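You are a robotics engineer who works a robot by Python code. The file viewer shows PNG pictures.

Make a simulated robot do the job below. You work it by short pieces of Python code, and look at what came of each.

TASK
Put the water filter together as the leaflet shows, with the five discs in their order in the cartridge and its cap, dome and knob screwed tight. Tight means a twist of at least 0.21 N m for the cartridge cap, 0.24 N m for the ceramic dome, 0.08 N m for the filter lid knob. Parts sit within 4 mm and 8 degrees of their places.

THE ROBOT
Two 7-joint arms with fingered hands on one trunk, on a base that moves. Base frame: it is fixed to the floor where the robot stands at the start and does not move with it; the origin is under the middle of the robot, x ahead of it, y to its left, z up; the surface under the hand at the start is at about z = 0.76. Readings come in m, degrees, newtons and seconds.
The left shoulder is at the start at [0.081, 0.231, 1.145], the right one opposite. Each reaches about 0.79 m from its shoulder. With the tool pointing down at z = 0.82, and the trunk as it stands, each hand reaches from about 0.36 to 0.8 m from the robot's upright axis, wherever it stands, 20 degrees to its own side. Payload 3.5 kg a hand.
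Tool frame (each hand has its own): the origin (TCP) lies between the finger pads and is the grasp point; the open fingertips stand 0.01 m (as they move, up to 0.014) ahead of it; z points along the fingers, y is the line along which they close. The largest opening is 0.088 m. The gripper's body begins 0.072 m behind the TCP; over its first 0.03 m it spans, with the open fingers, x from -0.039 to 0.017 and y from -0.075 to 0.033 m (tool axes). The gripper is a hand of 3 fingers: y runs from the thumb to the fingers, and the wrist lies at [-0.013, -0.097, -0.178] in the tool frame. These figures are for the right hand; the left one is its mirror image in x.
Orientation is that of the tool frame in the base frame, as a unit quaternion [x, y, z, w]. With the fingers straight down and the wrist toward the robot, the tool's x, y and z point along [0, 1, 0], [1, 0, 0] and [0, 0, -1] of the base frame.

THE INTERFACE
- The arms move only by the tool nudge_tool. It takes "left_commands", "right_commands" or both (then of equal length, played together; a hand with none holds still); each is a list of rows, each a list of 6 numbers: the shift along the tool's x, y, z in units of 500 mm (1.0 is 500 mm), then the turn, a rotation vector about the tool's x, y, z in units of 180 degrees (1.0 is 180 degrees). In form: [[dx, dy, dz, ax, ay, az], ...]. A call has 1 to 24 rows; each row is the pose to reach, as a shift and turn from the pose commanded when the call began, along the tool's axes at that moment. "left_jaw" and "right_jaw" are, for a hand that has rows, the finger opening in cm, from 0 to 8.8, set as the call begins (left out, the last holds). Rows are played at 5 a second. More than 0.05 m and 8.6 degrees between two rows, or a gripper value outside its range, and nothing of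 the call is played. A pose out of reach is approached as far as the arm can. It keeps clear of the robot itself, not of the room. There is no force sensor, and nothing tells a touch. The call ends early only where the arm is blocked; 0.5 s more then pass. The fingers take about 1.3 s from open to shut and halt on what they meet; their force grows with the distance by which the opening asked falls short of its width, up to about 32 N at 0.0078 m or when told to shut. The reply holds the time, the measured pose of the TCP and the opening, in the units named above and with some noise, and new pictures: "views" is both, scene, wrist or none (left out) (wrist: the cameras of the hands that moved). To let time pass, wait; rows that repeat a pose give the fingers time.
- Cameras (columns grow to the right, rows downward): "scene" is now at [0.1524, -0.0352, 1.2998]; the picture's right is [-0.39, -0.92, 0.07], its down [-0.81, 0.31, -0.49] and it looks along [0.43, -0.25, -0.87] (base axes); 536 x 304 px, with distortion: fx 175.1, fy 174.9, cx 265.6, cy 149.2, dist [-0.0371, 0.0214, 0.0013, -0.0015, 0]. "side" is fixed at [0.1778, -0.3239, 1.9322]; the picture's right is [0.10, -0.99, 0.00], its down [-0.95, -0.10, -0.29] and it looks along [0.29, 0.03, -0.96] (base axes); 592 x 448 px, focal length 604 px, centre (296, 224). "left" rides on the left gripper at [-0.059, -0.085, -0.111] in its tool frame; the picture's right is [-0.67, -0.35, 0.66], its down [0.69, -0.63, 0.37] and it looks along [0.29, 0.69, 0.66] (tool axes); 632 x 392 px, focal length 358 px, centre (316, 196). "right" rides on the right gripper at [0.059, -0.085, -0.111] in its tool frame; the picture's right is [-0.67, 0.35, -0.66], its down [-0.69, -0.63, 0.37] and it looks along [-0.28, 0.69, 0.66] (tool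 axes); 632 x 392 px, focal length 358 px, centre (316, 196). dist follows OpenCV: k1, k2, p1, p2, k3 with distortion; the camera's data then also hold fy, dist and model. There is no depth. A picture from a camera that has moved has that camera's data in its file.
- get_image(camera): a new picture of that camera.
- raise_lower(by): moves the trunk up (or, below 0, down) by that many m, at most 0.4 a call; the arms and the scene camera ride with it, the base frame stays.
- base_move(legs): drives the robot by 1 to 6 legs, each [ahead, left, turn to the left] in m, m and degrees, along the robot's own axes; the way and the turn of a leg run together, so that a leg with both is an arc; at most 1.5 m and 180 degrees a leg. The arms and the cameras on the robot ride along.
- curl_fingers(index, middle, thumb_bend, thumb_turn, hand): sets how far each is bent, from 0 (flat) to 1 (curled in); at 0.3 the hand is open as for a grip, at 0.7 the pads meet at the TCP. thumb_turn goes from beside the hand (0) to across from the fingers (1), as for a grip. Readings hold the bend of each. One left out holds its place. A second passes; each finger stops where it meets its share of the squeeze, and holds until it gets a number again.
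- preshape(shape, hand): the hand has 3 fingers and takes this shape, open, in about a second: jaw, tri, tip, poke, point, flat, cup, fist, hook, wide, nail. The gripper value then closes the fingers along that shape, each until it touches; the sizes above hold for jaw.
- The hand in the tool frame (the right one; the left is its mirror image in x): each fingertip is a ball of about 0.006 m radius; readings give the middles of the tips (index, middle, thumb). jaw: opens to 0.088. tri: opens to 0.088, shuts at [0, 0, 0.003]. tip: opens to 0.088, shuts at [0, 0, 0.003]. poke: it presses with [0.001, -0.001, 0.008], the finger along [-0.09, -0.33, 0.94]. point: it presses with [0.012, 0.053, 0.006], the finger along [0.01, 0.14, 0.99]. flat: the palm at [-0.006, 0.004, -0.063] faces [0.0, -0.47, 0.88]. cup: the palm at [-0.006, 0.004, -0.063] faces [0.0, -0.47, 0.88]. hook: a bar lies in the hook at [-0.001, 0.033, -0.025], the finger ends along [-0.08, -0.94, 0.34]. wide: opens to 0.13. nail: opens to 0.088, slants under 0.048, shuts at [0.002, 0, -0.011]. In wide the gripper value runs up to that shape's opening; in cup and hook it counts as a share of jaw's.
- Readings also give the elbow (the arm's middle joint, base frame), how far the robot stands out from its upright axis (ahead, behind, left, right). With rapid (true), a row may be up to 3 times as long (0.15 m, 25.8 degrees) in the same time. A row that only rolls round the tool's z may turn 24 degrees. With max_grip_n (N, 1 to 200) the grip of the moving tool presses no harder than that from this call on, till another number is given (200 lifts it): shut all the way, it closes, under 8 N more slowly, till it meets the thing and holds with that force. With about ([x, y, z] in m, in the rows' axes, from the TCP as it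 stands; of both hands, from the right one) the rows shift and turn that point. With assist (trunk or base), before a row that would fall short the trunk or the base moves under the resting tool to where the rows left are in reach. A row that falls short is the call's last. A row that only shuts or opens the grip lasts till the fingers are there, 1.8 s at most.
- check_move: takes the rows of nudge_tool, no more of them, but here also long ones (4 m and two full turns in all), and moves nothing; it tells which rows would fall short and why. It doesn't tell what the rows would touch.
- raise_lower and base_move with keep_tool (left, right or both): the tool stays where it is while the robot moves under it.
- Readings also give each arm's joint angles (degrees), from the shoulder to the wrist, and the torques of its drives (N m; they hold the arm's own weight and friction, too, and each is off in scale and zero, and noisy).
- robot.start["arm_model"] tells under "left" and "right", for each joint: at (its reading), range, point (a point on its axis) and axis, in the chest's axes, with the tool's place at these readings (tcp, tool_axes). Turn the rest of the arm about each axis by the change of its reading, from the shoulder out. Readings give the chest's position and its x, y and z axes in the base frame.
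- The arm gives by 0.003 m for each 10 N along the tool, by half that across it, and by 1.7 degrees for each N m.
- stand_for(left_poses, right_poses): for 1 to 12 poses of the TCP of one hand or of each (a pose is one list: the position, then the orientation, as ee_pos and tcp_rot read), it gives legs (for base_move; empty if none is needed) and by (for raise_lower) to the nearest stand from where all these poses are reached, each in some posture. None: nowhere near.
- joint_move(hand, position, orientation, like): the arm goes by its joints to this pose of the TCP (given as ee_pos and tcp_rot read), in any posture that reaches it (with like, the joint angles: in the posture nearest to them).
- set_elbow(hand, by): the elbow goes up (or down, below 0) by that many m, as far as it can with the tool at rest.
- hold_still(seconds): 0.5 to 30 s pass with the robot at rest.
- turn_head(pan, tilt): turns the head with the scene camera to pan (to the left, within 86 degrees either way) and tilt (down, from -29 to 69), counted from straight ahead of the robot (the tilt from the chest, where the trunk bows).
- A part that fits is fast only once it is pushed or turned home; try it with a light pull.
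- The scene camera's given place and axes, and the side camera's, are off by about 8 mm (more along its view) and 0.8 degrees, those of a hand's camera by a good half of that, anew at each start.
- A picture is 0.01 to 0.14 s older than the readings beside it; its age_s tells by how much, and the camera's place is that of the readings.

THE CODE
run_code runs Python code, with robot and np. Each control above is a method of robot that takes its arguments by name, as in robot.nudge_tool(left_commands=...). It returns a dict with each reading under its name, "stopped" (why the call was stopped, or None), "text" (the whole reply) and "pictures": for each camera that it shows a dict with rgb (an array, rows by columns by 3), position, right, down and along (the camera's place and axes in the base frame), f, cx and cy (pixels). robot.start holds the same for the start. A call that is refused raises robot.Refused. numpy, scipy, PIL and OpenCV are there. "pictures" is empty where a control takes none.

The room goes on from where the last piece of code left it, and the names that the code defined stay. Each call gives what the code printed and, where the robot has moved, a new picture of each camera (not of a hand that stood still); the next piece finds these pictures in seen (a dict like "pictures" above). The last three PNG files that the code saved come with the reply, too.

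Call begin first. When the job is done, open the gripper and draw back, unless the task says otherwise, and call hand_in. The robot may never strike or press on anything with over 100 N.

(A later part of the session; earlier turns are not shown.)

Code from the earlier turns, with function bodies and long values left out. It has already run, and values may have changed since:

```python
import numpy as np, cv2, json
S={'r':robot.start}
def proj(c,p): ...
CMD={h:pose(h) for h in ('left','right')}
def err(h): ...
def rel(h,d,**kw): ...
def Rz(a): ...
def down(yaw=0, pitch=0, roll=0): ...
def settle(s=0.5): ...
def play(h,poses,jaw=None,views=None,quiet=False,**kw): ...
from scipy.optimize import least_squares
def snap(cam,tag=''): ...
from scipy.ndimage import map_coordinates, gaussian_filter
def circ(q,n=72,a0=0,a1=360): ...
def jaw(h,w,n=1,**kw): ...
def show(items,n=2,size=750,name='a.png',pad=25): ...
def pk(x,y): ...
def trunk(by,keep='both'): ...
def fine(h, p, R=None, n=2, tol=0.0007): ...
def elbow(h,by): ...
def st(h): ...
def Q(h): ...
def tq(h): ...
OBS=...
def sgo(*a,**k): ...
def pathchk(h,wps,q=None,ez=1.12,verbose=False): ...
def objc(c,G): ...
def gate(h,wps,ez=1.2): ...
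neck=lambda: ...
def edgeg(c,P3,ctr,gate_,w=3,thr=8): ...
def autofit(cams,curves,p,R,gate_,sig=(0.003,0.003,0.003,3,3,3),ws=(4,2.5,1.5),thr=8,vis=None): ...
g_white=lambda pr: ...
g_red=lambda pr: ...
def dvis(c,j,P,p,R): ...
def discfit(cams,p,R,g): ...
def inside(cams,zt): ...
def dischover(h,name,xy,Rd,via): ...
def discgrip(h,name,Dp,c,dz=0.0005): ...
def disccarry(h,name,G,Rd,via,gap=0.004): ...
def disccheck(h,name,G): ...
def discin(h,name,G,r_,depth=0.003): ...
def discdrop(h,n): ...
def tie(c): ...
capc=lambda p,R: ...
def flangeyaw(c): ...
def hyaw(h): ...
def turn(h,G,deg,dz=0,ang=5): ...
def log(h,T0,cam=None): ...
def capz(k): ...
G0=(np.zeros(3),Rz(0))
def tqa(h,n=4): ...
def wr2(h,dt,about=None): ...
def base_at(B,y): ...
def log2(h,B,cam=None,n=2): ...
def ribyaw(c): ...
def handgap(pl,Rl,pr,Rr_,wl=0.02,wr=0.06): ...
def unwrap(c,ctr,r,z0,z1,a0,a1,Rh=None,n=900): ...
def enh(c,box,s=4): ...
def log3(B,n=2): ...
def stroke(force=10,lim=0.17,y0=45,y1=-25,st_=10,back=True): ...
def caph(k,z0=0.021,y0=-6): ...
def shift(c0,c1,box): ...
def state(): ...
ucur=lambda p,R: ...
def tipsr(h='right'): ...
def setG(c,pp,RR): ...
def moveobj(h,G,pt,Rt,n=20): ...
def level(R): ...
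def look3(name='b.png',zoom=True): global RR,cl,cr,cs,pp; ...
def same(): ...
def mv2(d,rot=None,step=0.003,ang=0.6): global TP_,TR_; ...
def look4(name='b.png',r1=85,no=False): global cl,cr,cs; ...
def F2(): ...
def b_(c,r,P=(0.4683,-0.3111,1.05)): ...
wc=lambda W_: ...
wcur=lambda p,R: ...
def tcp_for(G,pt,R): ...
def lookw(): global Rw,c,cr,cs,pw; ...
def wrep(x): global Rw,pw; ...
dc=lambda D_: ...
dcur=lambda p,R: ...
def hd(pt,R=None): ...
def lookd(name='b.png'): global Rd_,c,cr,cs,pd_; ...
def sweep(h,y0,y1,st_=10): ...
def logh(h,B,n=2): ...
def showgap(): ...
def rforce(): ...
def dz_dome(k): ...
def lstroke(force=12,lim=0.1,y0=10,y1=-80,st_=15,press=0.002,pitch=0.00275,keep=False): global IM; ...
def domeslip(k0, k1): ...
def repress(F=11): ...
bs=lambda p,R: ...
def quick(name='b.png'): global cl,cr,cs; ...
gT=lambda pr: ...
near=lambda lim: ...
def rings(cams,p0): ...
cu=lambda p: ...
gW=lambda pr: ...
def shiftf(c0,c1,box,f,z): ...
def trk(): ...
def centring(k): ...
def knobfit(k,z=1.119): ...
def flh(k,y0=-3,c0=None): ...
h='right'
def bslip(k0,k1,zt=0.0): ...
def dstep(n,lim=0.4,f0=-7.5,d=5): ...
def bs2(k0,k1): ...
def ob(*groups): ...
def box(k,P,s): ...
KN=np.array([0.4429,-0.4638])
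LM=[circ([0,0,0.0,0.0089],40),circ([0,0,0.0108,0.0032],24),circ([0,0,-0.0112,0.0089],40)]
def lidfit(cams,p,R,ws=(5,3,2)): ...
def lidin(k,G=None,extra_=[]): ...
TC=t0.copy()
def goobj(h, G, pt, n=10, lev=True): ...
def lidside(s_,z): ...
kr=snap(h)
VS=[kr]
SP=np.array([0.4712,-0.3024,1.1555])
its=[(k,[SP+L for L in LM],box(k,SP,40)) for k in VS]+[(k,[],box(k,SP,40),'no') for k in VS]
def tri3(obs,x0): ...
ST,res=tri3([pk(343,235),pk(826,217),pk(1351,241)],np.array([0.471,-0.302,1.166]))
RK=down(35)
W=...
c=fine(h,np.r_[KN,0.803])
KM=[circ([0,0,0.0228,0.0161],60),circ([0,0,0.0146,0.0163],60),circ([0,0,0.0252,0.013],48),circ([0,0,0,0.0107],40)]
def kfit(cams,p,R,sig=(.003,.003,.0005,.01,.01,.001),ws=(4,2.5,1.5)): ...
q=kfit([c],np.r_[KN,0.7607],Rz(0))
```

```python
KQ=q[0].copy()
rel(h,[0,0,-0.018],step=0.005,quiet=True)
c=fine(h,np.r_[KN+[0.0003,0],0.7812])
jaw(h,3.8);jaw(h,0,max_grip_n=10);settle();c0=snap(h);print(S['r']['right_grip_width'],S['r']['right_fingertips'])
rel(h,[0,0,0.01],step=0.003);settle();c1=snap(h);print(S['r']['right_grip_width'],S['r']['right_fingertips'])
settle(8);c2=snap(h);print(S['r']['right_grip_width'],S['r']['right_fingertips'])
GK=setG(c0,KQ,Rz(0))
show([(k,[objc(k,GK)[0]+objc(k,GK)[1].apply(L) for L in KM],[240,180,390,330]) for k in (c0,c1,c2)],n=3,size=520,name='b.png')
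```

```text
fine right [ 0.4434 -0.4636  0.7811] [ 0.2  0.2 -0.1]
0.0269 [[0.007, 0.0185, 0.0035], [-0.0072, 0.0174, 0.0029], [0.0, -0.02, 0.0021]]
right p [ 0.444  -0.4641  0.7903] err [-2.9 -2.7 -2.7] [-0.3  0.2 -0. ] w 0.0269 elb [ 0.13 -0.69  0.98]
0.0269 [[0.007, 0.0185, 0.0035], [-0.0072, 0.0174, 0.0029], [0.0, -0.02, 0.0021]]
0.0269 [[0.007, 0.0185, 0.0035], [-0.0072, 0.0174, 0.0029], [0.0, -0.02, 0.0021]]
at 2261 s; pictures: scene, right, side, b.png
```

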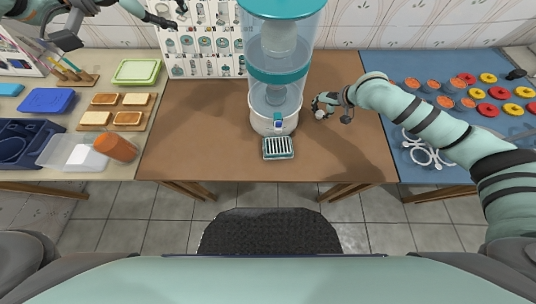

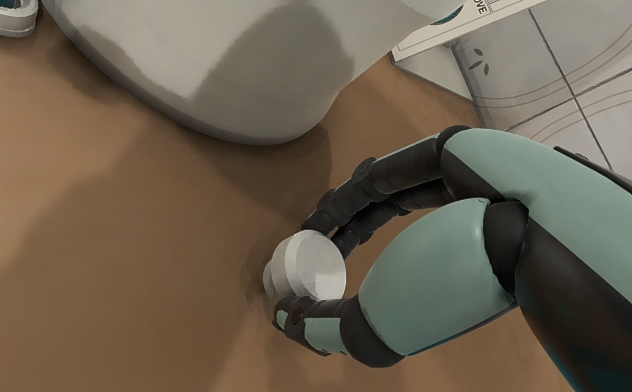

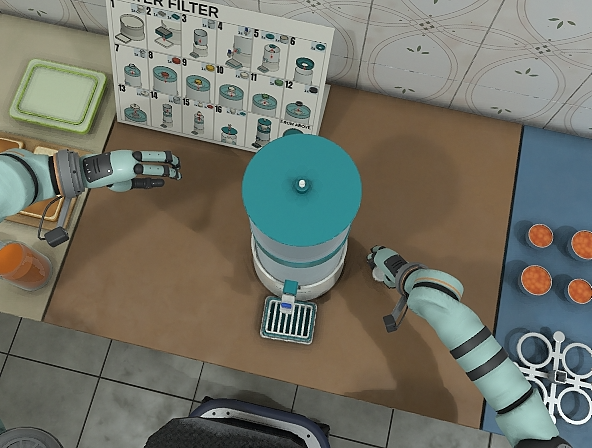

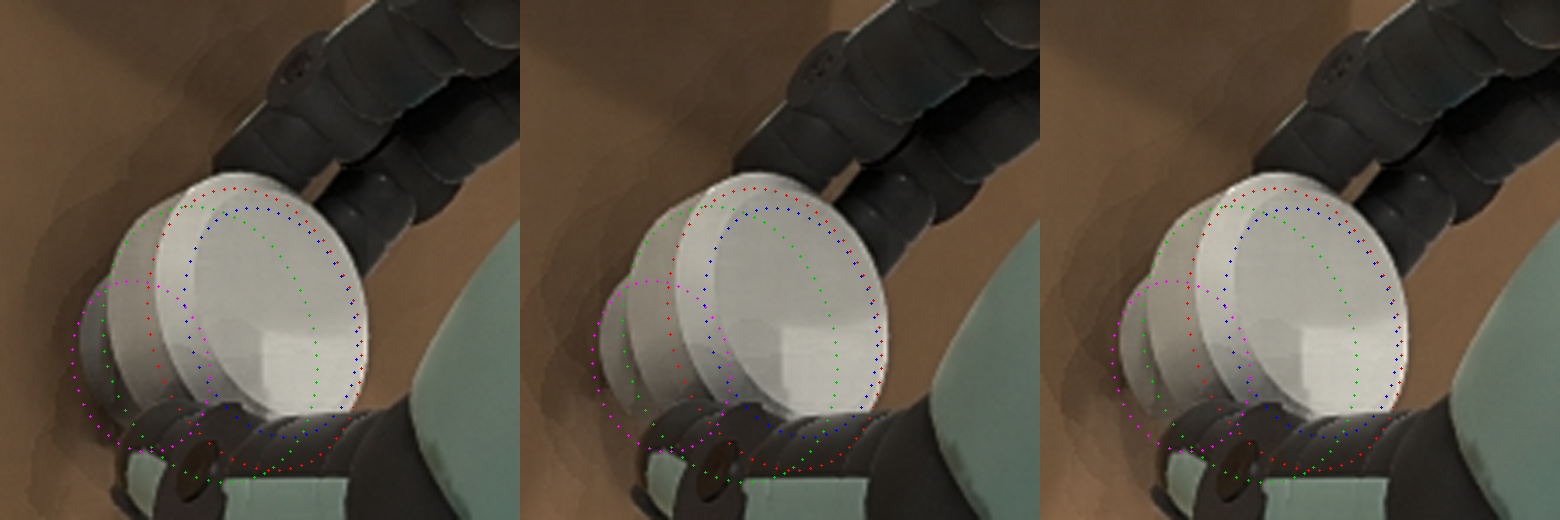

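```python
sgo(h,np.r_[KN,0.84],RK,ez=0.98)
sgo(h,np.array([0.44,-0.50,1.03]),RK,ez=1.05,step=0.02,chunk=10)
trunk(0.15);st('left');st(h);print(Q('left'),Q(h),S['r']['right_grip_width'])
W=[(np.array([0.44,-0.50,1.23]),RK),(np.r_[ST[:2],1.23],RK),(np.r_[ST[:2],1.20],RK)]
gate(h,W,ez=1.25)
sgo(h,*W[0],ez=1.15,step=0.02,chunk=10);sgo(h,*W[1],ez=1.15,step=0.02,chunk=10,cmin=0);sgo(h,np.r_[ST[:2],1.205],RK,ez=1.15,cmin=0);settle()
kr=snap(h);kl=snap('left');print(Q(h))
pp,RR=objc(kr,GK)
show([(kl,[pp+RR.apply(L) for L in KM]+[ST+L-[0,0,0.0108] for L in LM],box(kl,ST+[0,0,0.015],55)),(kr,[pp+RR.apply(L) for L in KM]+[ST+L-[0,0,0.0108] for L in LM],[210,190,370,350])],n=2,size=780,name='b.png')
```

```text
right p [ 0.4402 -0.4661  0.8381] err [-2.7 -2.3 -1.9] [-0.3  0.2 -0. ] w 0.0274 elb [ 0.14 -0.71  1.01]
right p [ 0.439  -0.5027  1.0286] err [-1.  -2.7 -1.4] [-0.3  0.3 -0. ] w 0.0273 elb [ 0.15 -0.73  1.12]
[] None [-0.0668, -0.2162, 1.2763] [-0.352, 0.102] [0.566, 0.248, 0.562, 0.535]
left p [ 0.4789 -0.1072  1.1139] err [-1.1 -2.2  3.9] [ 0.3  0.2 -0.3] w 0.0246 elb [0.19 0.25 1.21]
right p [ 0.4392 -0.5022  1.0286] err [-0.8 -2.2 -1.4] [-0.3  0.3 -0. ] w 0.0267 elb [ 0.11 -0.7   1.19]
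[ 43.   68.7 -46.5  98.5 159.3 -33.3 -69.7] [ 45.9  58.6 -40.8  97.8  92.1 -69.7  17.3] 0.0267
right gate err 0.0 j4 89 100 end [  75.   33.  -39.   91.   96. -101.   51.]
right p [ 0.4393 -0.5026  1.2283] err [-0.7 -2.6 -1.7] [-0.3  0.2 -0.2] w 0.0263 elb [ 0.14 -0.7   1.3 ]
right p [ 0.4697 -0.3052  1.2268] err [ 0.  -2.4 -3.2] [-0.3  0.3  0.1] w 0.0263 elb [ 0.23 -0.59  1.31]
right p [ 0.4699 -0.3053  1.2017] err [ 0.2 -2.5 -3.3] [-0.3  0.3  0.1] w 0.0263 elb [ 0.23 -0.59  1.29]
[ 82.6  40.8 -52.6  91.8 100.  -88.7  50.5]
at 2275 s; pictures: scene, right, side, b.png
```

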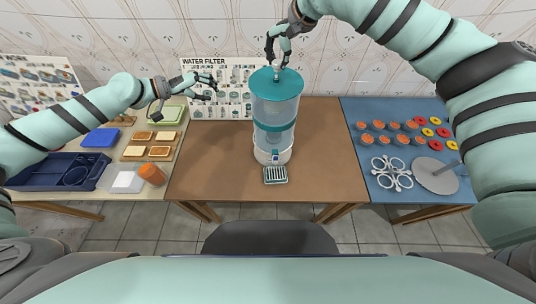

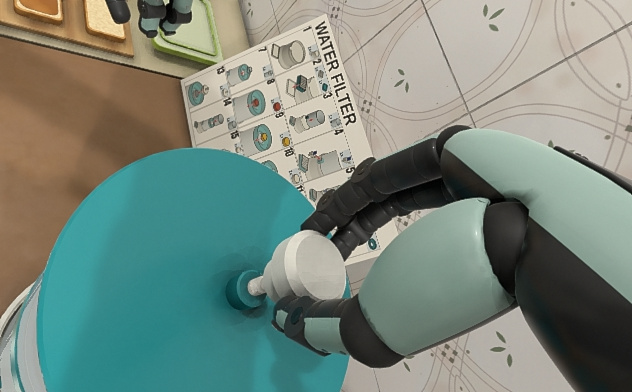

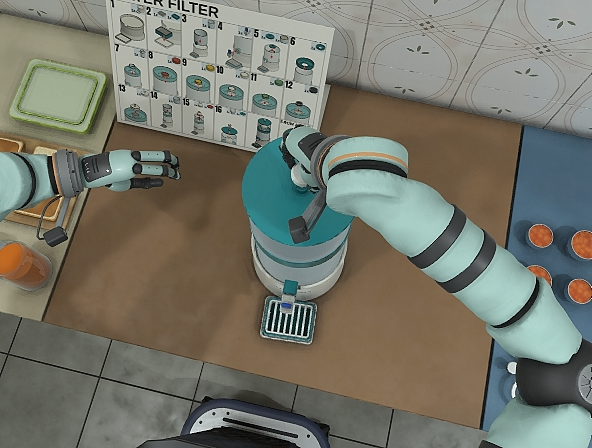

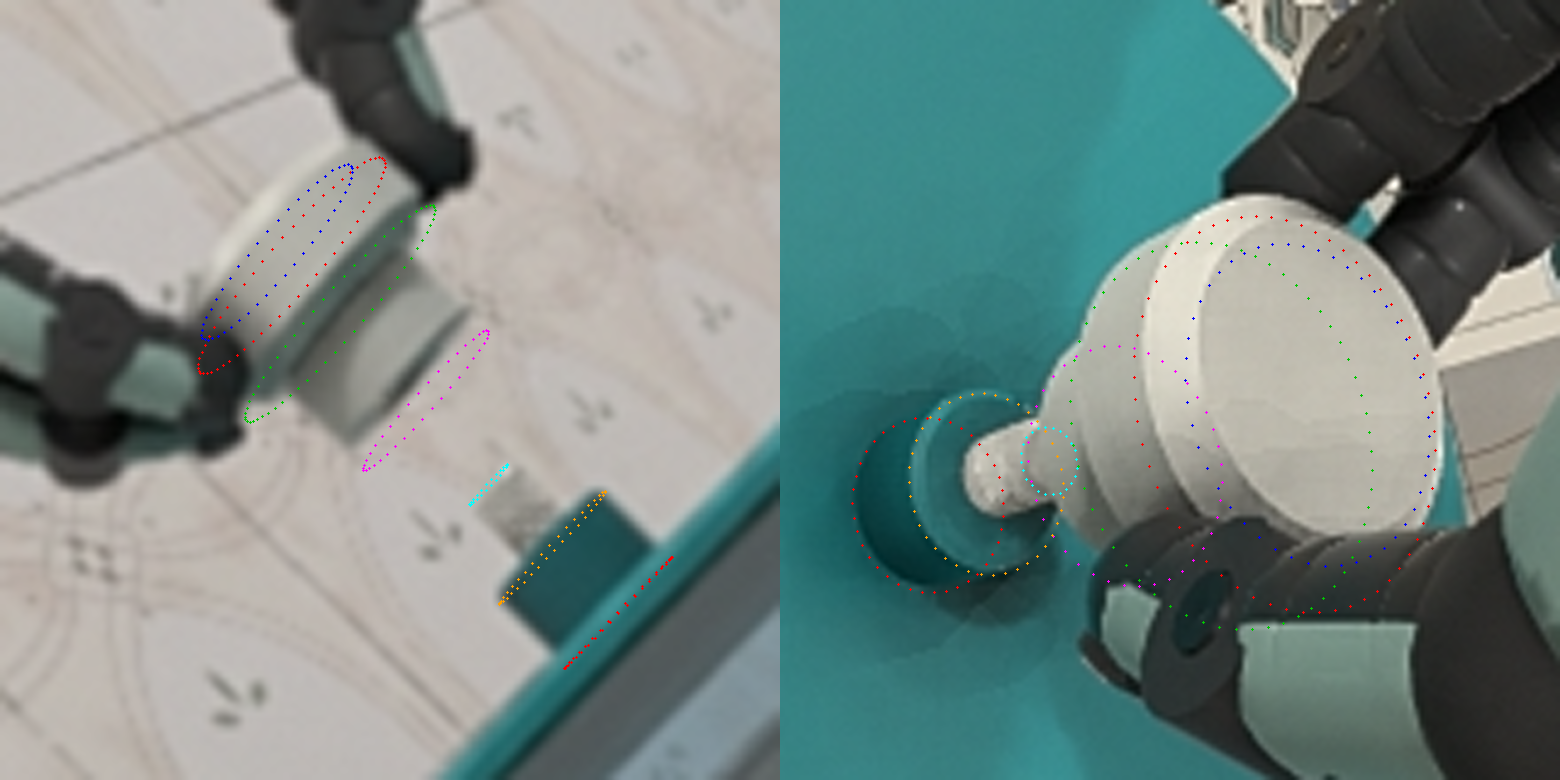

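```python
gate(h,[(np.r_[ST[:2],1.20],down(84)),(np.r_[ST[:2],1.20],down(-20))],ez=1.28)
rel(h,[0,0.002,-0.004],quiet=True)
turn(h,G0,84-hyaw(h),ang=8);turn(h,G0,-4)
BK={};SW=[]
for y in range(80,-21,-10):
    if y<80: turn(h,G0,-10)
    A=[];E=[]
    for i in range(3): play(h,[CMD[h]]);A.append(tq(h));E.append(err(h)[0])
    BK[y]=(np.mean(A,0),np.mean(E,0))
    if y%20==0: SW.append((snap(h),snap('left')));print(y,SW[-1][0]['tool'][0],BK[y][0].round(2),Q(h).round(0))
show([(l,[],box(l,ST+[0,0,0.012],42),'no') for r_,l in SW],n=3,size=520,name='b.png')
```

```text
right gate err 0.0 j4 67 94 end [  84.   28.  -52.   90.   97. -134.  127.]
80 [ 0.4685 -0.3021  1.1984] [15.8   3.95  5.02  0.9   0.3   0.37  0.08] [  81.   32.  -44.   71.  128. -100.   -4.]
60 [ 0.4688 -0.3029  1.1985] [15.02  3.95  5.54  0.42  0.17  0.36  0.08] [ 80.  38. -47.  83. 114. -90.  17.]
40 [ 0.468  -0.3025  1.1984] [14.7   4.11  5.79 -0.12  0.01  0.32  0.1 ] [ 82.  41. -53.  90. 102. -87.  43.]
20 [ 0.4686 -0.3029  1.1985] [14.22  3.86  5.92 -0.58 -0.15  0.19  0.07] [ 87.  41. -59.  95.  95. -91.  72.]
0 [ 0.4688 -0.3027  1.1983] [14.36  4.01  5.85 -0.73 -0.24  0.04  0.08] [  90.   39.  -65.   95.   93. -102.   99.]
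-20 [ 0.4693 -0.3024  1.1981] [14.43  4.06  5.72 -1.38 -0.3  -0.09  0.1 ] [  97.   35.  -73.   92.  100. -112.  125.]
at 2296 s; pictures: scene, right, side, b.png
```

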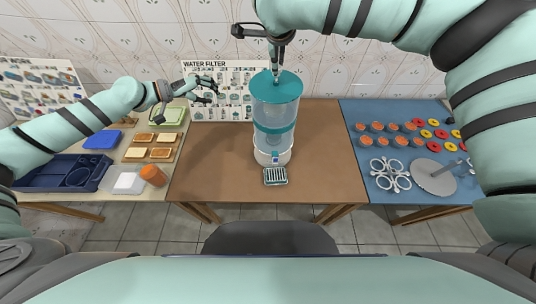

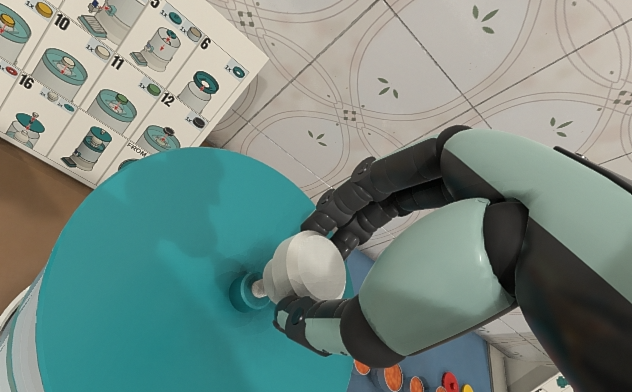

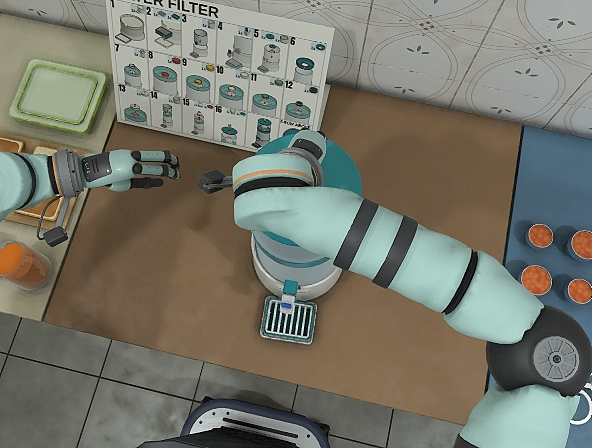

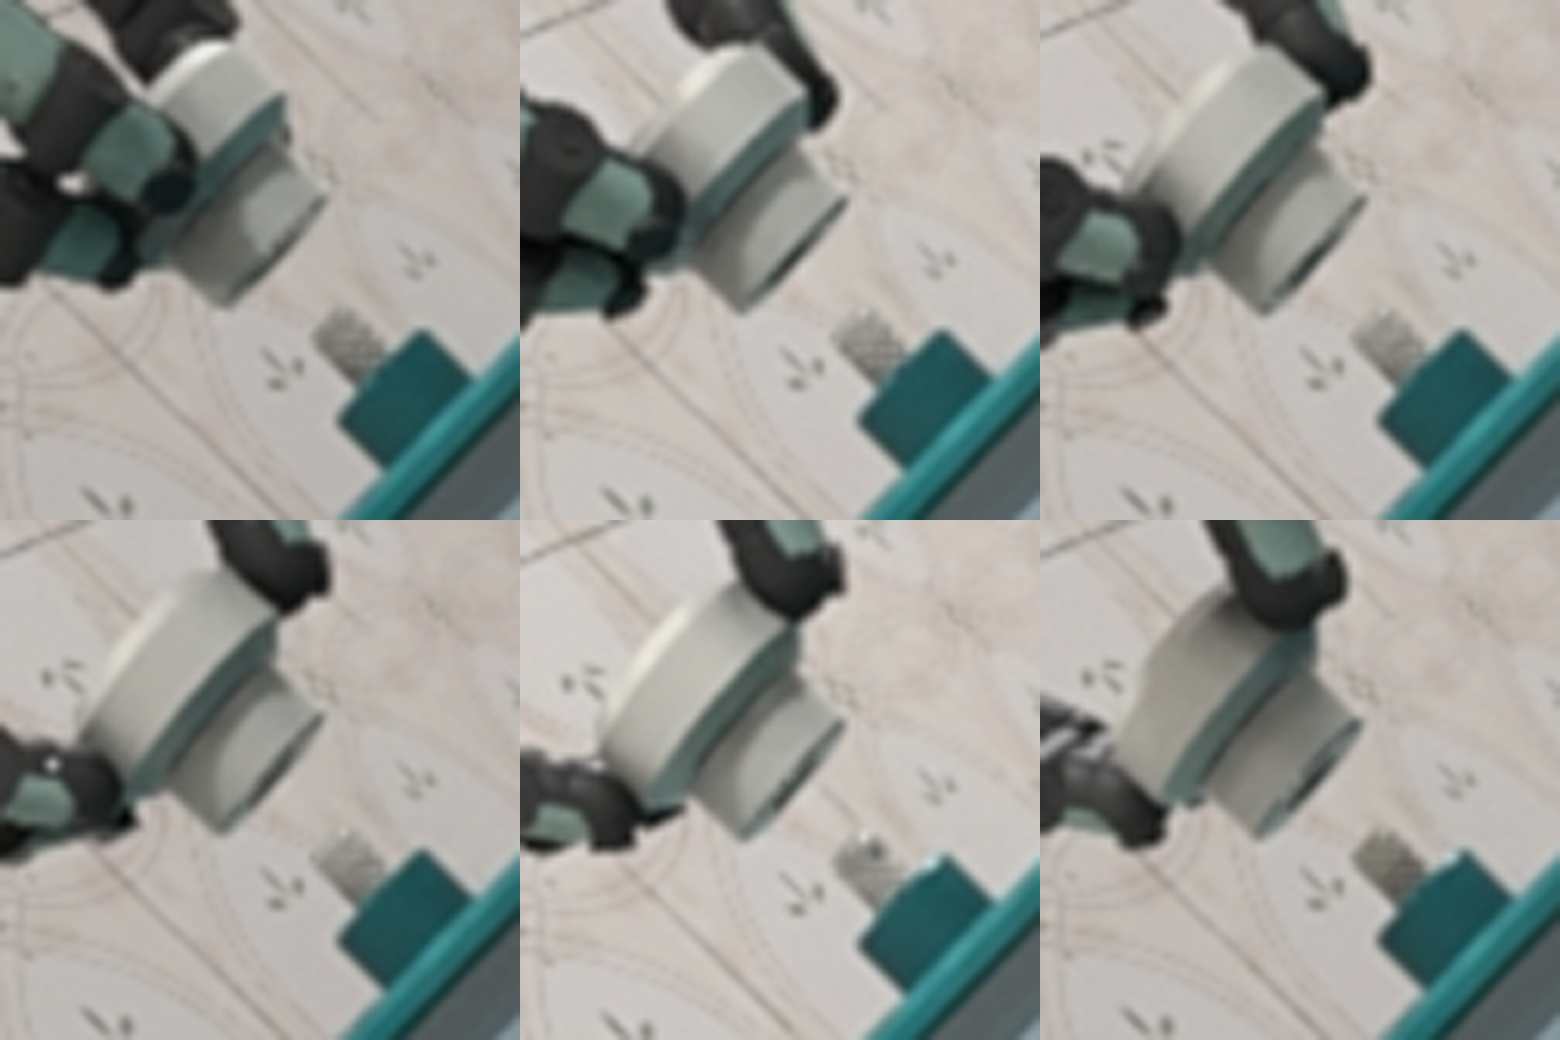

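```python
turn(h,G0,84-hyaw(h),ang=8);turn(h,G0,-4)
rel(h,[0,0,-0.007],step=0.003,quiet=True)
c=fine(h,np.r_[ST[:2],1.190],n=3,tol=0.0004)
IM=[snap('left')];T=tq(h)
for i in range(16):
    rel(h,[0,0,-0.001],quiet=True);t7,w=logh(h,BK,1)
    if i%2==1: IM.append(snap('left'))
    if w[2]>2.5: break
IM.append(snap('left'));kr=snap(h);print(kr['tool'][0])
show([(l,[],box(l,ST+[0,0,0.005],42),'no') for l in [IM[0]]+IM[-4:]]+[(kr,[],[230,200,370,340],'no')],n=3,size=520,name='b.png')
```

```text
fine right [ 0.4694 -0.3033  1.1908] [-0.3 -0.6  0.8]
80.0 z 1.1898 ey -0.1 F [ 0.5  0.  -0.1] Mz 0.08 dt7 0.02 w 0.0242
80.0 z 1.1891 ey -0.1 F [2.3 0.4 0.3] Mz 0.24 dt7 0.0 w 0.0242
80.0 z 1.186 ey -0.1 F [-0.4  0.7  0.2] Mz -0.05 dt7 -0.02 w 0.0245
80.0 z 1.1857 ey -0.1 F [0.6 0.9 0.8] Mz 0.06 dt7 0.01 w 0.0245
80.0 z 1.1846 ey -0.1 F [2.7 0.9 1.2] Mz 0.3 dt7 -0.01 w 0.0245
80.0 z 1.1831 ey -0.1 F [2.9 1.7 0.9] Mz 0.25 dt7 0.03 w 0.0246
80.0 z 1.1831 ey -0.1 F [1.3 1.1 0.2] Mz 0.07 dt7 0.02 w 0.0246
80.0 z 1.1817 ey -0.1 F [3.6 1.3 0.2] Mz 0.21 dt7 0.06 w 0.0246
80.0 z 1.1816 ey -0.1 F [4.4 2.9 1.1] Mz 0.21 dt7 0.03 w 0.0247
80.0 z 1.1814 ey -0.1 F [3.  2.9 2.4] Mz 0.13 dt7 0.01 w 0.0248
80.0 z 1.1809 ey -0.1 F [3.6 2.5 3.9] Mz 0.15 dt7 0.04 w 0.025
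[ 0.4687 -0.3019  1.1812]
at 2312 s; pictures: scene, right, side, b.png
```

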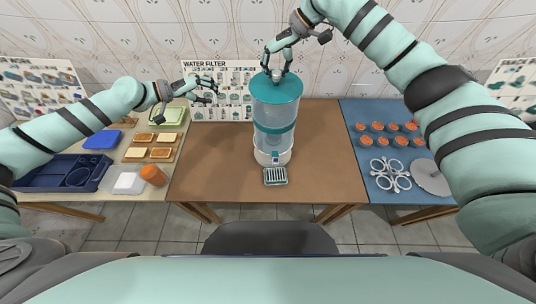

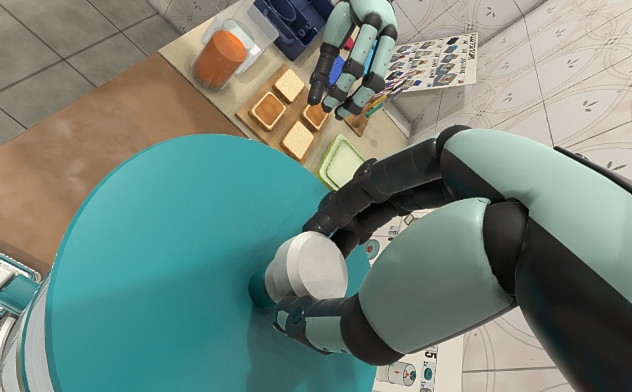

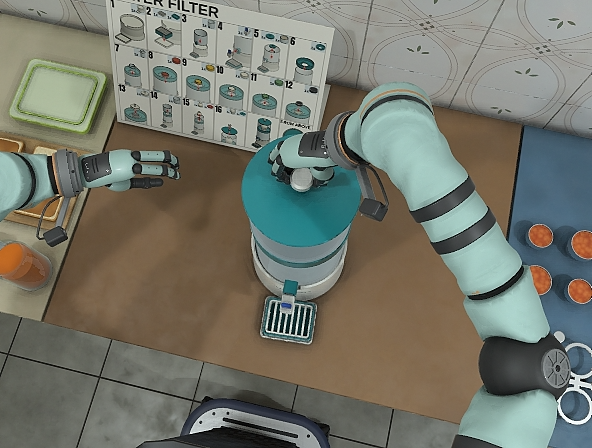

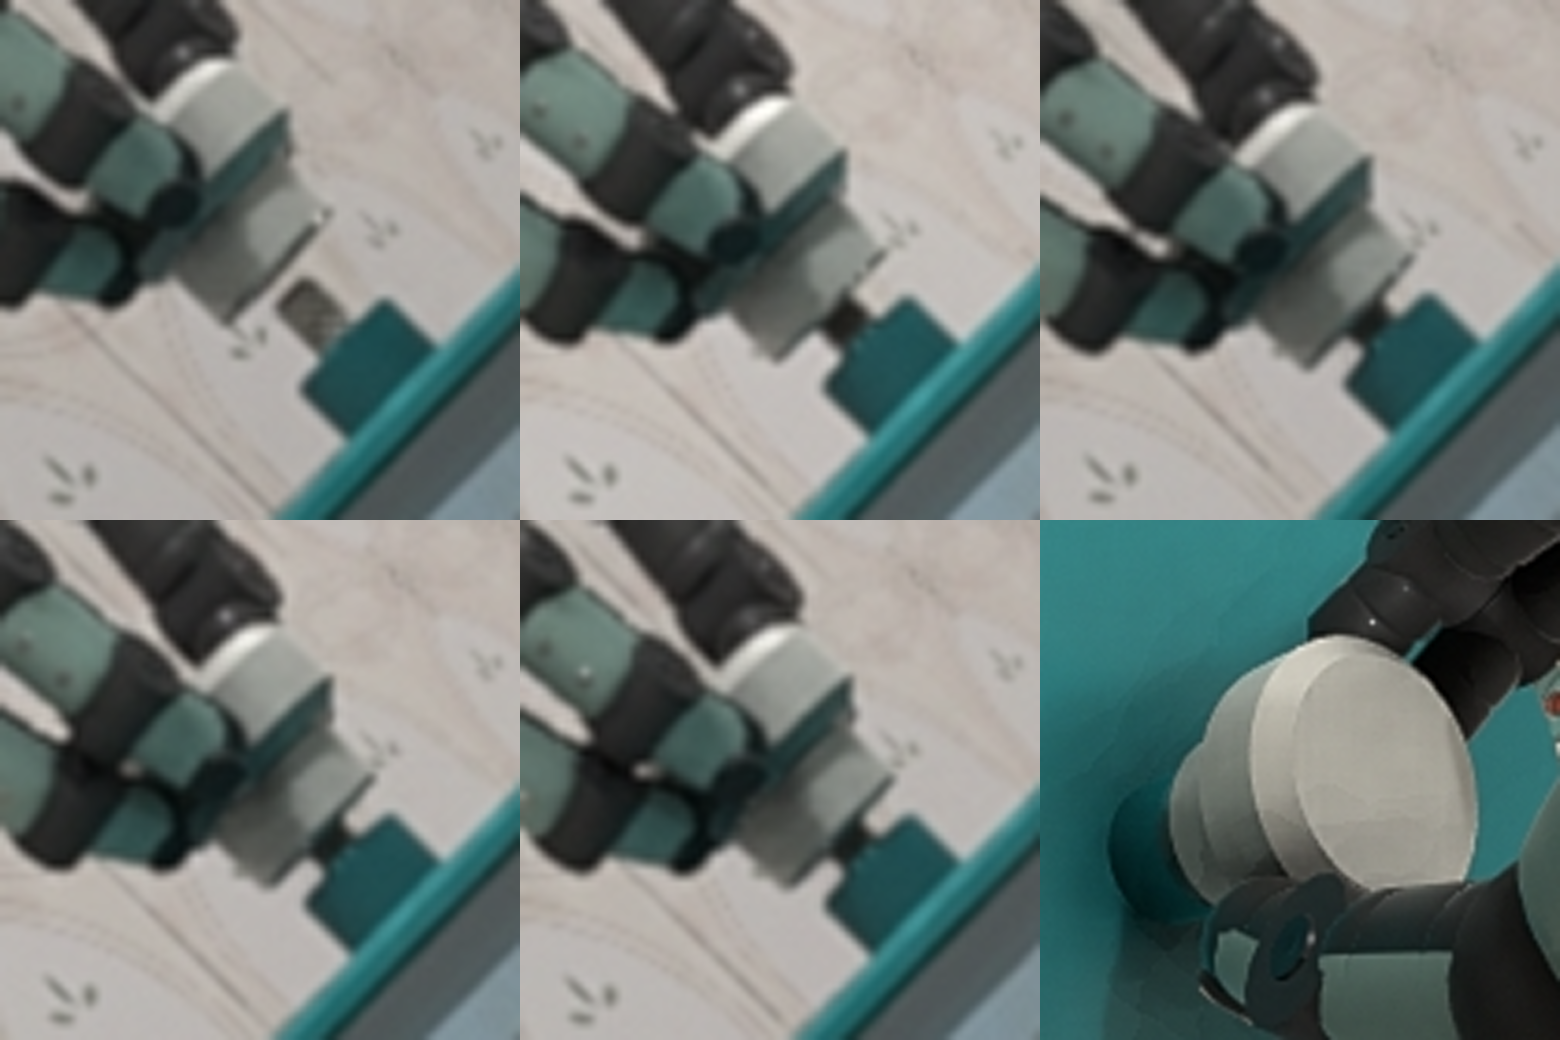

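```python
rel(h,[0.0008,0.0006,0],quiet=True);logh(h,BK)
IM=[snap('left')];KR0=snap(h)
for i in range(10):
    turn(h,G0,-10,-0.00004);t7,w=logh(h,BK,2)
    if i%2==1: IM.append(snap('left'))
    if abs(t7)>0.15 or np.linalg.norm(w[:2])>6: print('stop');break
kr=snap(h);print(kr['tool'][0])
show([(l,[],box(l,ST+[0,0,0.0],36),'no') for l in IM[:6]],n=3,size=520,name='b.png')
```

```text
80.0 z 1.1806 ey -0.1 F [2.3 1.8 5.2] Mz 0.09 dt7 -0.005 w 0.0248
70.0 z 1.1804 ey -0.0 F [2.  0.4 4. ] Mz 0.23 dt7 -0.002 w 0.0244
60.0 z 1.18 ey -0.0 F [3.  2.9 4.5] Mz 0.19 dt7 -0.085 w 0.0261
50.0 z 1.1805 ey 0.0 F [0.4 0.2 4. ] Mz 0.05 dt7 -0.052 w 0.0261
40.0 z 1.1807 ey -0.1 F [0.6 0.5 4.3] Mz 0.08 dt7 -0.082 w 0.0247
30.0 z 1.1806 ey 0.1 F [1.9 0.6 4.4] Mz 0.11 dt7 -0.002 w 0.0247
20.0 z 1.1802 ey -0.0 F [2.6 0.6 4. ] Mz 0.07 dt7 0.017 w 0.0268
10.0 z 1.1802 ey -0.0 F [ 0.3 -1.1  2.3] Mz 0.14 dt7 -0.002 w 0.0269
0.0 z 1.1788 ey -0.1 F [-0.3 -1.   2. ] Mz 0.04 dt7 0.012 w 0.0266
-10.0 z 1.1788 ey 0.0 F [0.4 0.5 2.1] Mz -0.05 dt7 -0.008 w 0.0266
-20.0 z 1.1788 ey -0.0 F [0.7 0.2 2.2] Mz -0.12 dt7 -0.048 w 0.0266
[ 0.4698 -0.3026  1.1801]
at 2327 s; pictures: scene, right, side, b.png
```

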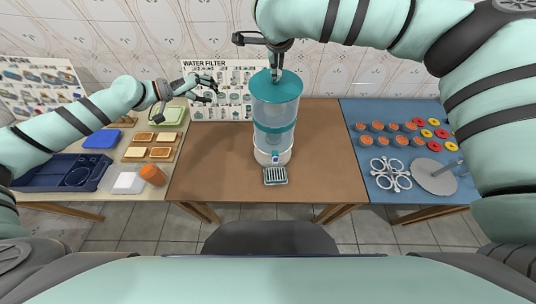

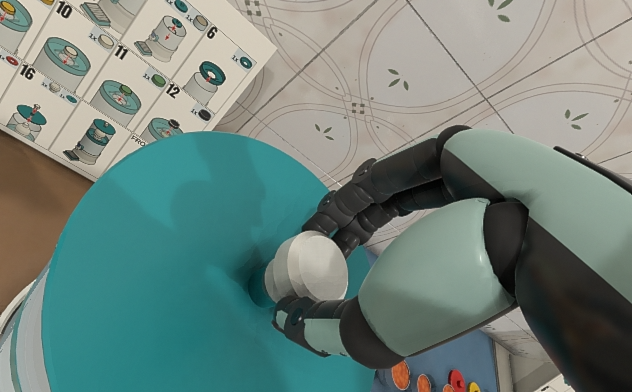

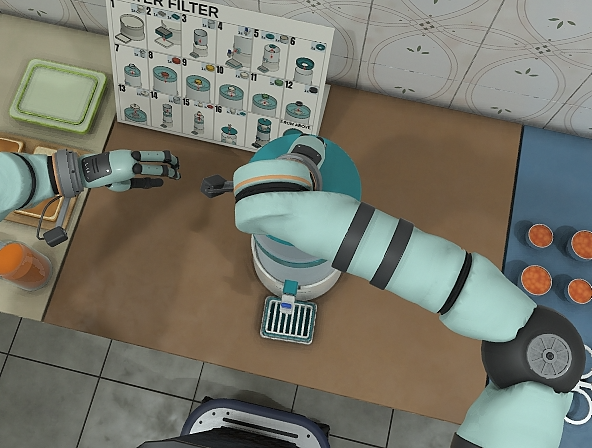

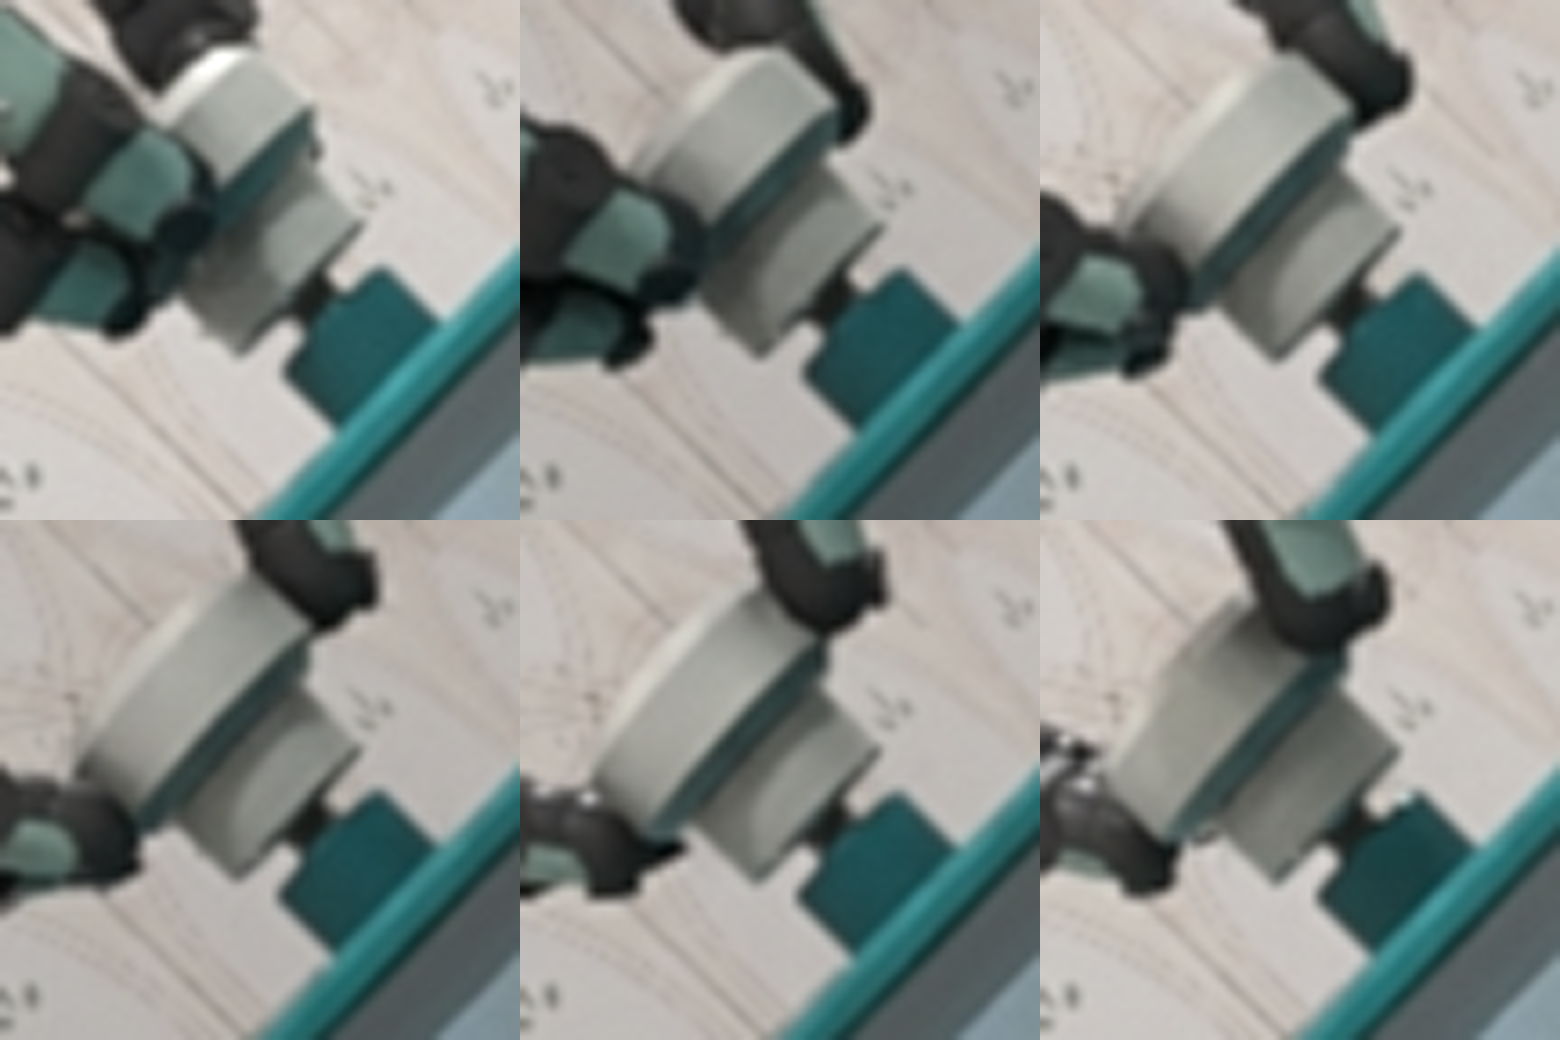

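```python
def kgap(k):
    d=ST[:2]-k['position'][:2];d/=np.linalg.norm(d);n=np.array([-d[1],d[0]])
    zs=np.arange(1.148,1.174,0.0001);g=k['rgb'][...,0].astype(float)
    # centre the sampling lines on the boss
    us=np.arange(-0.016,0.016,0.0001);P=np.c_[ST[0]+us*n[0],ST[1]+us*n[1],np.full(len(us),1.151)];uv=proj(k,P);pr=map_coordinates(g,[uv[:,1],uv[:,0]],order=1)
    u0=us[pr<110].mean();out=[]
    for s in(-1,1):
        pr=0
        for r_ in(0.0062,0.0067,0.0072):
            xy=ST[:2]+n*(u0+s*r_);uv=proj(k,np.c_[np.tile(xy,(len(zs),1)),zs]);pr=pr+map_coordinates(g,[uv[:,1],uv[:,0]],order=3)/3
        gr=np.gradient(gaussian_filter(pr,3));a=np.argmax(gr[:110]);b=a+np.argmin(gr[a:a+100]);out.append((zs[b]-zs[a])*1000)
    return round(float(np.mean(out)),2),np.round(out,1),round(u0*1000,1)
print([kgap(l) for l in IM])
def kstroke(force=10,lim=0.12,press=0.0015,pitch=0.00125,st_=20,y1=-20,keep=False):
    global IM
    turn(h,G0,84-hyaw(h),ang=8);turn(h,G0,-4)
    jaw(h,3.6);jaw(h,0,max_grip_n=force);rel(h,[0,0,-press],quiet=True);logh(h,BK);hit=False;IM=[snap('left')]
    while hyaw(h)>y1+0.1:
        turn(h,G0,-st_,-pitch*st_/360);t7,w=logh(h,BK)
        if abs(t7)>lim or np.linalg.norm(w[:2])>6: hit=True;print('hit');break
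    IM.append(snap('left'))
    if not(keep and hit): rel(h,[0,0,press],quiet=True);jaw(h,4.6);settle()
    IM.append(snap('left'));print('gap',[kgap(l) for l in IM]);return hit
rel(h,[0,0,0.0015],quiet=True);jaw(h,4.6);settle();l0=snap('left');print(kgap(l0))
kstroke()
show([(l,[],box(l,ST+[0,0,0.0],36),'no') for l in [l0]+IM],n=2,size=600,name='b.png')
```

```text
[(3.9, array([3.8, 4. ]), np.float64(-0.7)), (3.75, array([3.8, 3.7]), np.float64(-0.6)), (3.7, array([3.7, 3.7]), np.float64(-0.2)), (3.6, array([3.7, 3.5]), np.float64(-0.3)), (3.5, array([3.5, 3.5]), np.float64(-0.0)), (3.85, array([4.1, 3.6]), np.float64(0.0))]
(3.75, array([4. , 3.5]), np.float64(0.6))
80.0 z 1.181 ey 0.4 F [0.8 1.5 2.6] Mz 0.07 dt7 -0.03 w 0.0256
60.0 z 1.1795 ey -0.0 F [-0.3 -0.1  3.2] Mz 0.07 dt7 -0.01 w 0.0255
40.0 z 1.1793 ey 0.1 F [1.3 0.5 3.9] Mz 0.15 dt7 -0.042 w 0.0256
20.0 z 1.1794 ey 0.4 F [0.8 1.5 1.7] Mz 0.08 dt7 -0.073 w 0.0256
0.0 z 1.179 ey 0.1 F [2.  2.4 3.7] Mz 0.01 dt7 -0.103 w 0.0256
-20.0 z 1.179 ey 0.0 F [2.8 3.  2.4] Mz -0.15 dt7 -0.098 w 0.0257
gap [(3.55, array([3.5, 3.6]), np.float64(0.9)), (3.3, array([3.3, 3.3]), np.float64(-0.2)), (3.3, array([3.3, 3.3]), np.float64(-0.0))]
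at 2347 s; pictures: scene, right, side, b.png
```

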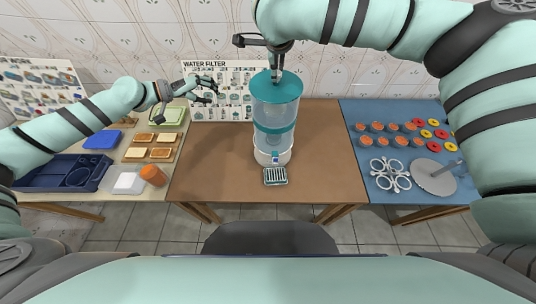

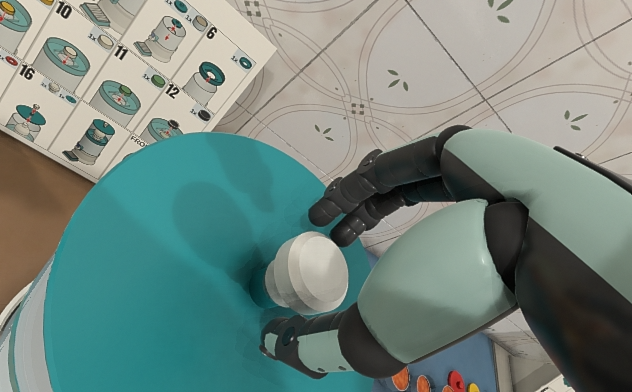

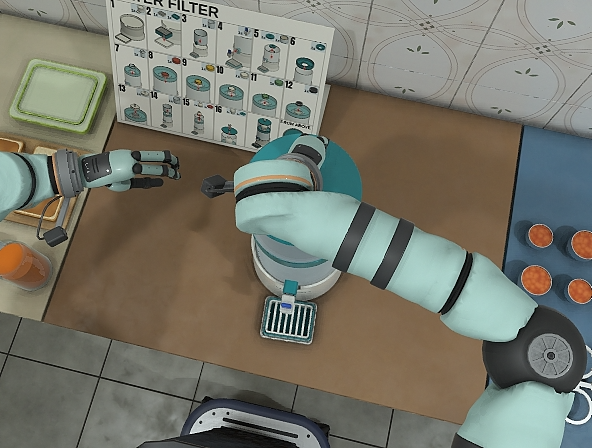

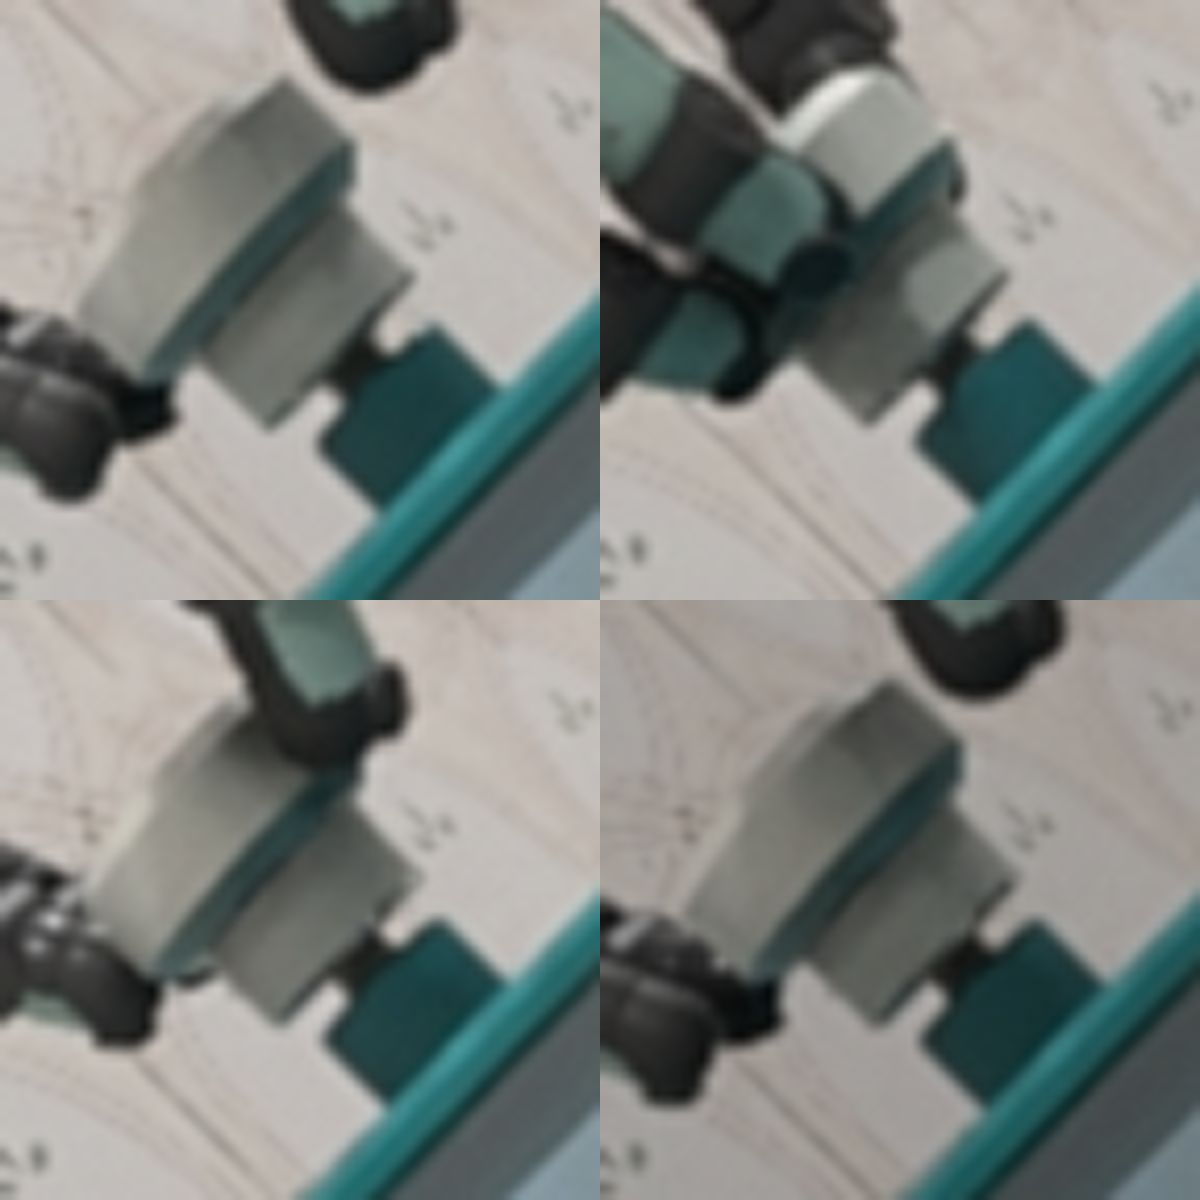

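```python
KZ=[1.1605]
def kpos():
    k=snap(h);q=kfit([k],np.r_[ST[:2],KZ[0]],Rz(0),sig=(.003,.003,.00001,.001,.001,.001));return q[0],q[3],q[4],k
def kstroke(force=10,lim=0.09,press=0.0015,pitch=0.0012,st_=20,y1=-20,keep=False):
    global IM
    turn(h,G0,84-hyaw(h),ang=8);turn(h,G0,-4);settle()
    l=snap('left');g=kgap(l)[0];KZ[0]=min(KZ[0],1.1563+max(g,0)/1000+0.0002)
    p,n_,e_,k=kpos();e=np.r_[p[:2],KZ[0]+0.0215]-k['tool'][0];print('knob',p.round(4),n_,e_,'hand off',(e*1000).round(1))
    if np.linalg.norm(e)<0.004: rel(h,e*0.8,quiet=True)
    jaw(h,3.6);jaw(h,0,max_grip_n=force);rel(h,[0,0,-press],quiet=True);logh(h,BK);hit=False;IM=[l]
    while hyaw(h)>y1+0.1:
        turn(h,G0,-st_,-pitch*st_/360);t7,w=logh(h,BK)
        if t7+0.009*w[2]>lim or np.linalg.norm(w[:2])>6: hit=True;print('hit');break
    if not(keep and hit): rel(h,[0,0,press],quiet=True);jaw(h,4.6);settle()
    IM.append(snap('left'));print('gap',[kgap(l) for l in IM]);return hit
for i in range(3):
    if kstroke(): break
show([(l,[],box(l,ST+[0,0,0.0],36),'no') for l in IM],n=2,size=600,name='b.png')
```

```text
knob [ 0.4703 -0.302   1.1597] [56] 0.24 hand off [ 0.5 -0.   1.2]
80.0 z 1.1789 ey 0.2 F [-0.1  0.4  1.1] Mz 0.07 dt7 -0.01 w 0.0255
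60.0 z 1.1787 ey 0.3 F [ 0.7 -0.4  1.4] Mz 0.0 dt7 -0.005 w 0.0254
40.0 z 1.1786 ey -0.1 F [-0.4 -0.3  1.5] Mz -0.02 dt7 -0.037 w 0.0253
20.0 z 1.1786 ey -0.0 F [0.6 0.4 1.5] Mz -0.02 dt7 -0.023 w 0.025
0.0 z 1.1785 ey -0.0 F [0.1 1.8 1.8] Mz -0.15 dt7 -0.048 w 0.0249
-20.0 z 1.1784 ey 0.0 F [-0.2  0.   2. ] Mz -0.08 dt7 -0.023 w 0.0247
gap [(3.25, array([3.2, 3.3]), np.float64(-0.0)), (2.9, array([2.8, 3. ]), np.float64(1.1))]
knob [ 0.4706 -0.302   1.1594] [59] 0.46 hand off [0.9 0.3 1. ]
80.0 z 1.1813 ey 0.2 F [-0.8 -0.4  1.2] Mz -0.03 dt7 -0.035 w 0.0255
60.0 z 1.1812 ey 0.3 F [-1.4 -0.5  1.2] Mz -0.1 dt7 -0.025 w 0.0252
40.0 z 1.18 ey -0.1 F [ 0.6 -0.1  1.8] Mz 0.01 dt7 -0.027 w 0.0251
20.0 z 1.1799 ey 0.0 F [0.6 0.8 1.1] Mz -0.01 dt7 -0.043 w 0.025
0.0 z 1.1799 ey 0.2 F [-0.8  0.5  1.4] Mz -0.05 dt7 -0.028 w 0.0248
-20.0 z 1.1795 ey 0.2 F [-0.5 -0.6  1.7] Mz -0.0 dt7 0.002 w 0.0251
gap [(2.95, array([2.8, 3.1]), np.float64(1.1)), (2.5, array([2.5, 2.5]), np.float64(1.4))]
knob [ 0.4717 -0.3012  1.1589] [58] 0.28 hand off [ 0.2 -0.   0.3]
80.0 z 1.1807 ey 0.5 F [0.2 1.1 2.4] Mz 0.09 dt7 -0.025 w 0.0267
60.0 z 1.1804 ey 0.1 F [-0.   0.2  3. ] Mz 0.01 dt7 -0.02 w 0.0265
40.0 z 1.1796 ey 0.0 F [-0.1 -0.7  1.9] Mz -0.04 dt7 -0.027 w 0.0265
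20.0 z 1.1794 ey 0.1 F [-0.9 -0.6  1.3] Mz -0.02 dt7 -0.023 w 0.0266
0.0 z 1.1793 ey 0.1 F [-1.5 -0.3  1.8] Mz -0.04 dt7 -0.018 w 0.0267
-20.0 z 1.1788 ey 0.3 F [-0.6  0.2  1.8] Mz -0.1 dt7 -0.003 w 0.0267
gap [(2.45, array([2.4, 2.5]), np.float64(1.4)), (2.2, array([2.3, 2.1]), np.float64(1.7))]
at 2406 s; pictures: scene, side, b.png
```

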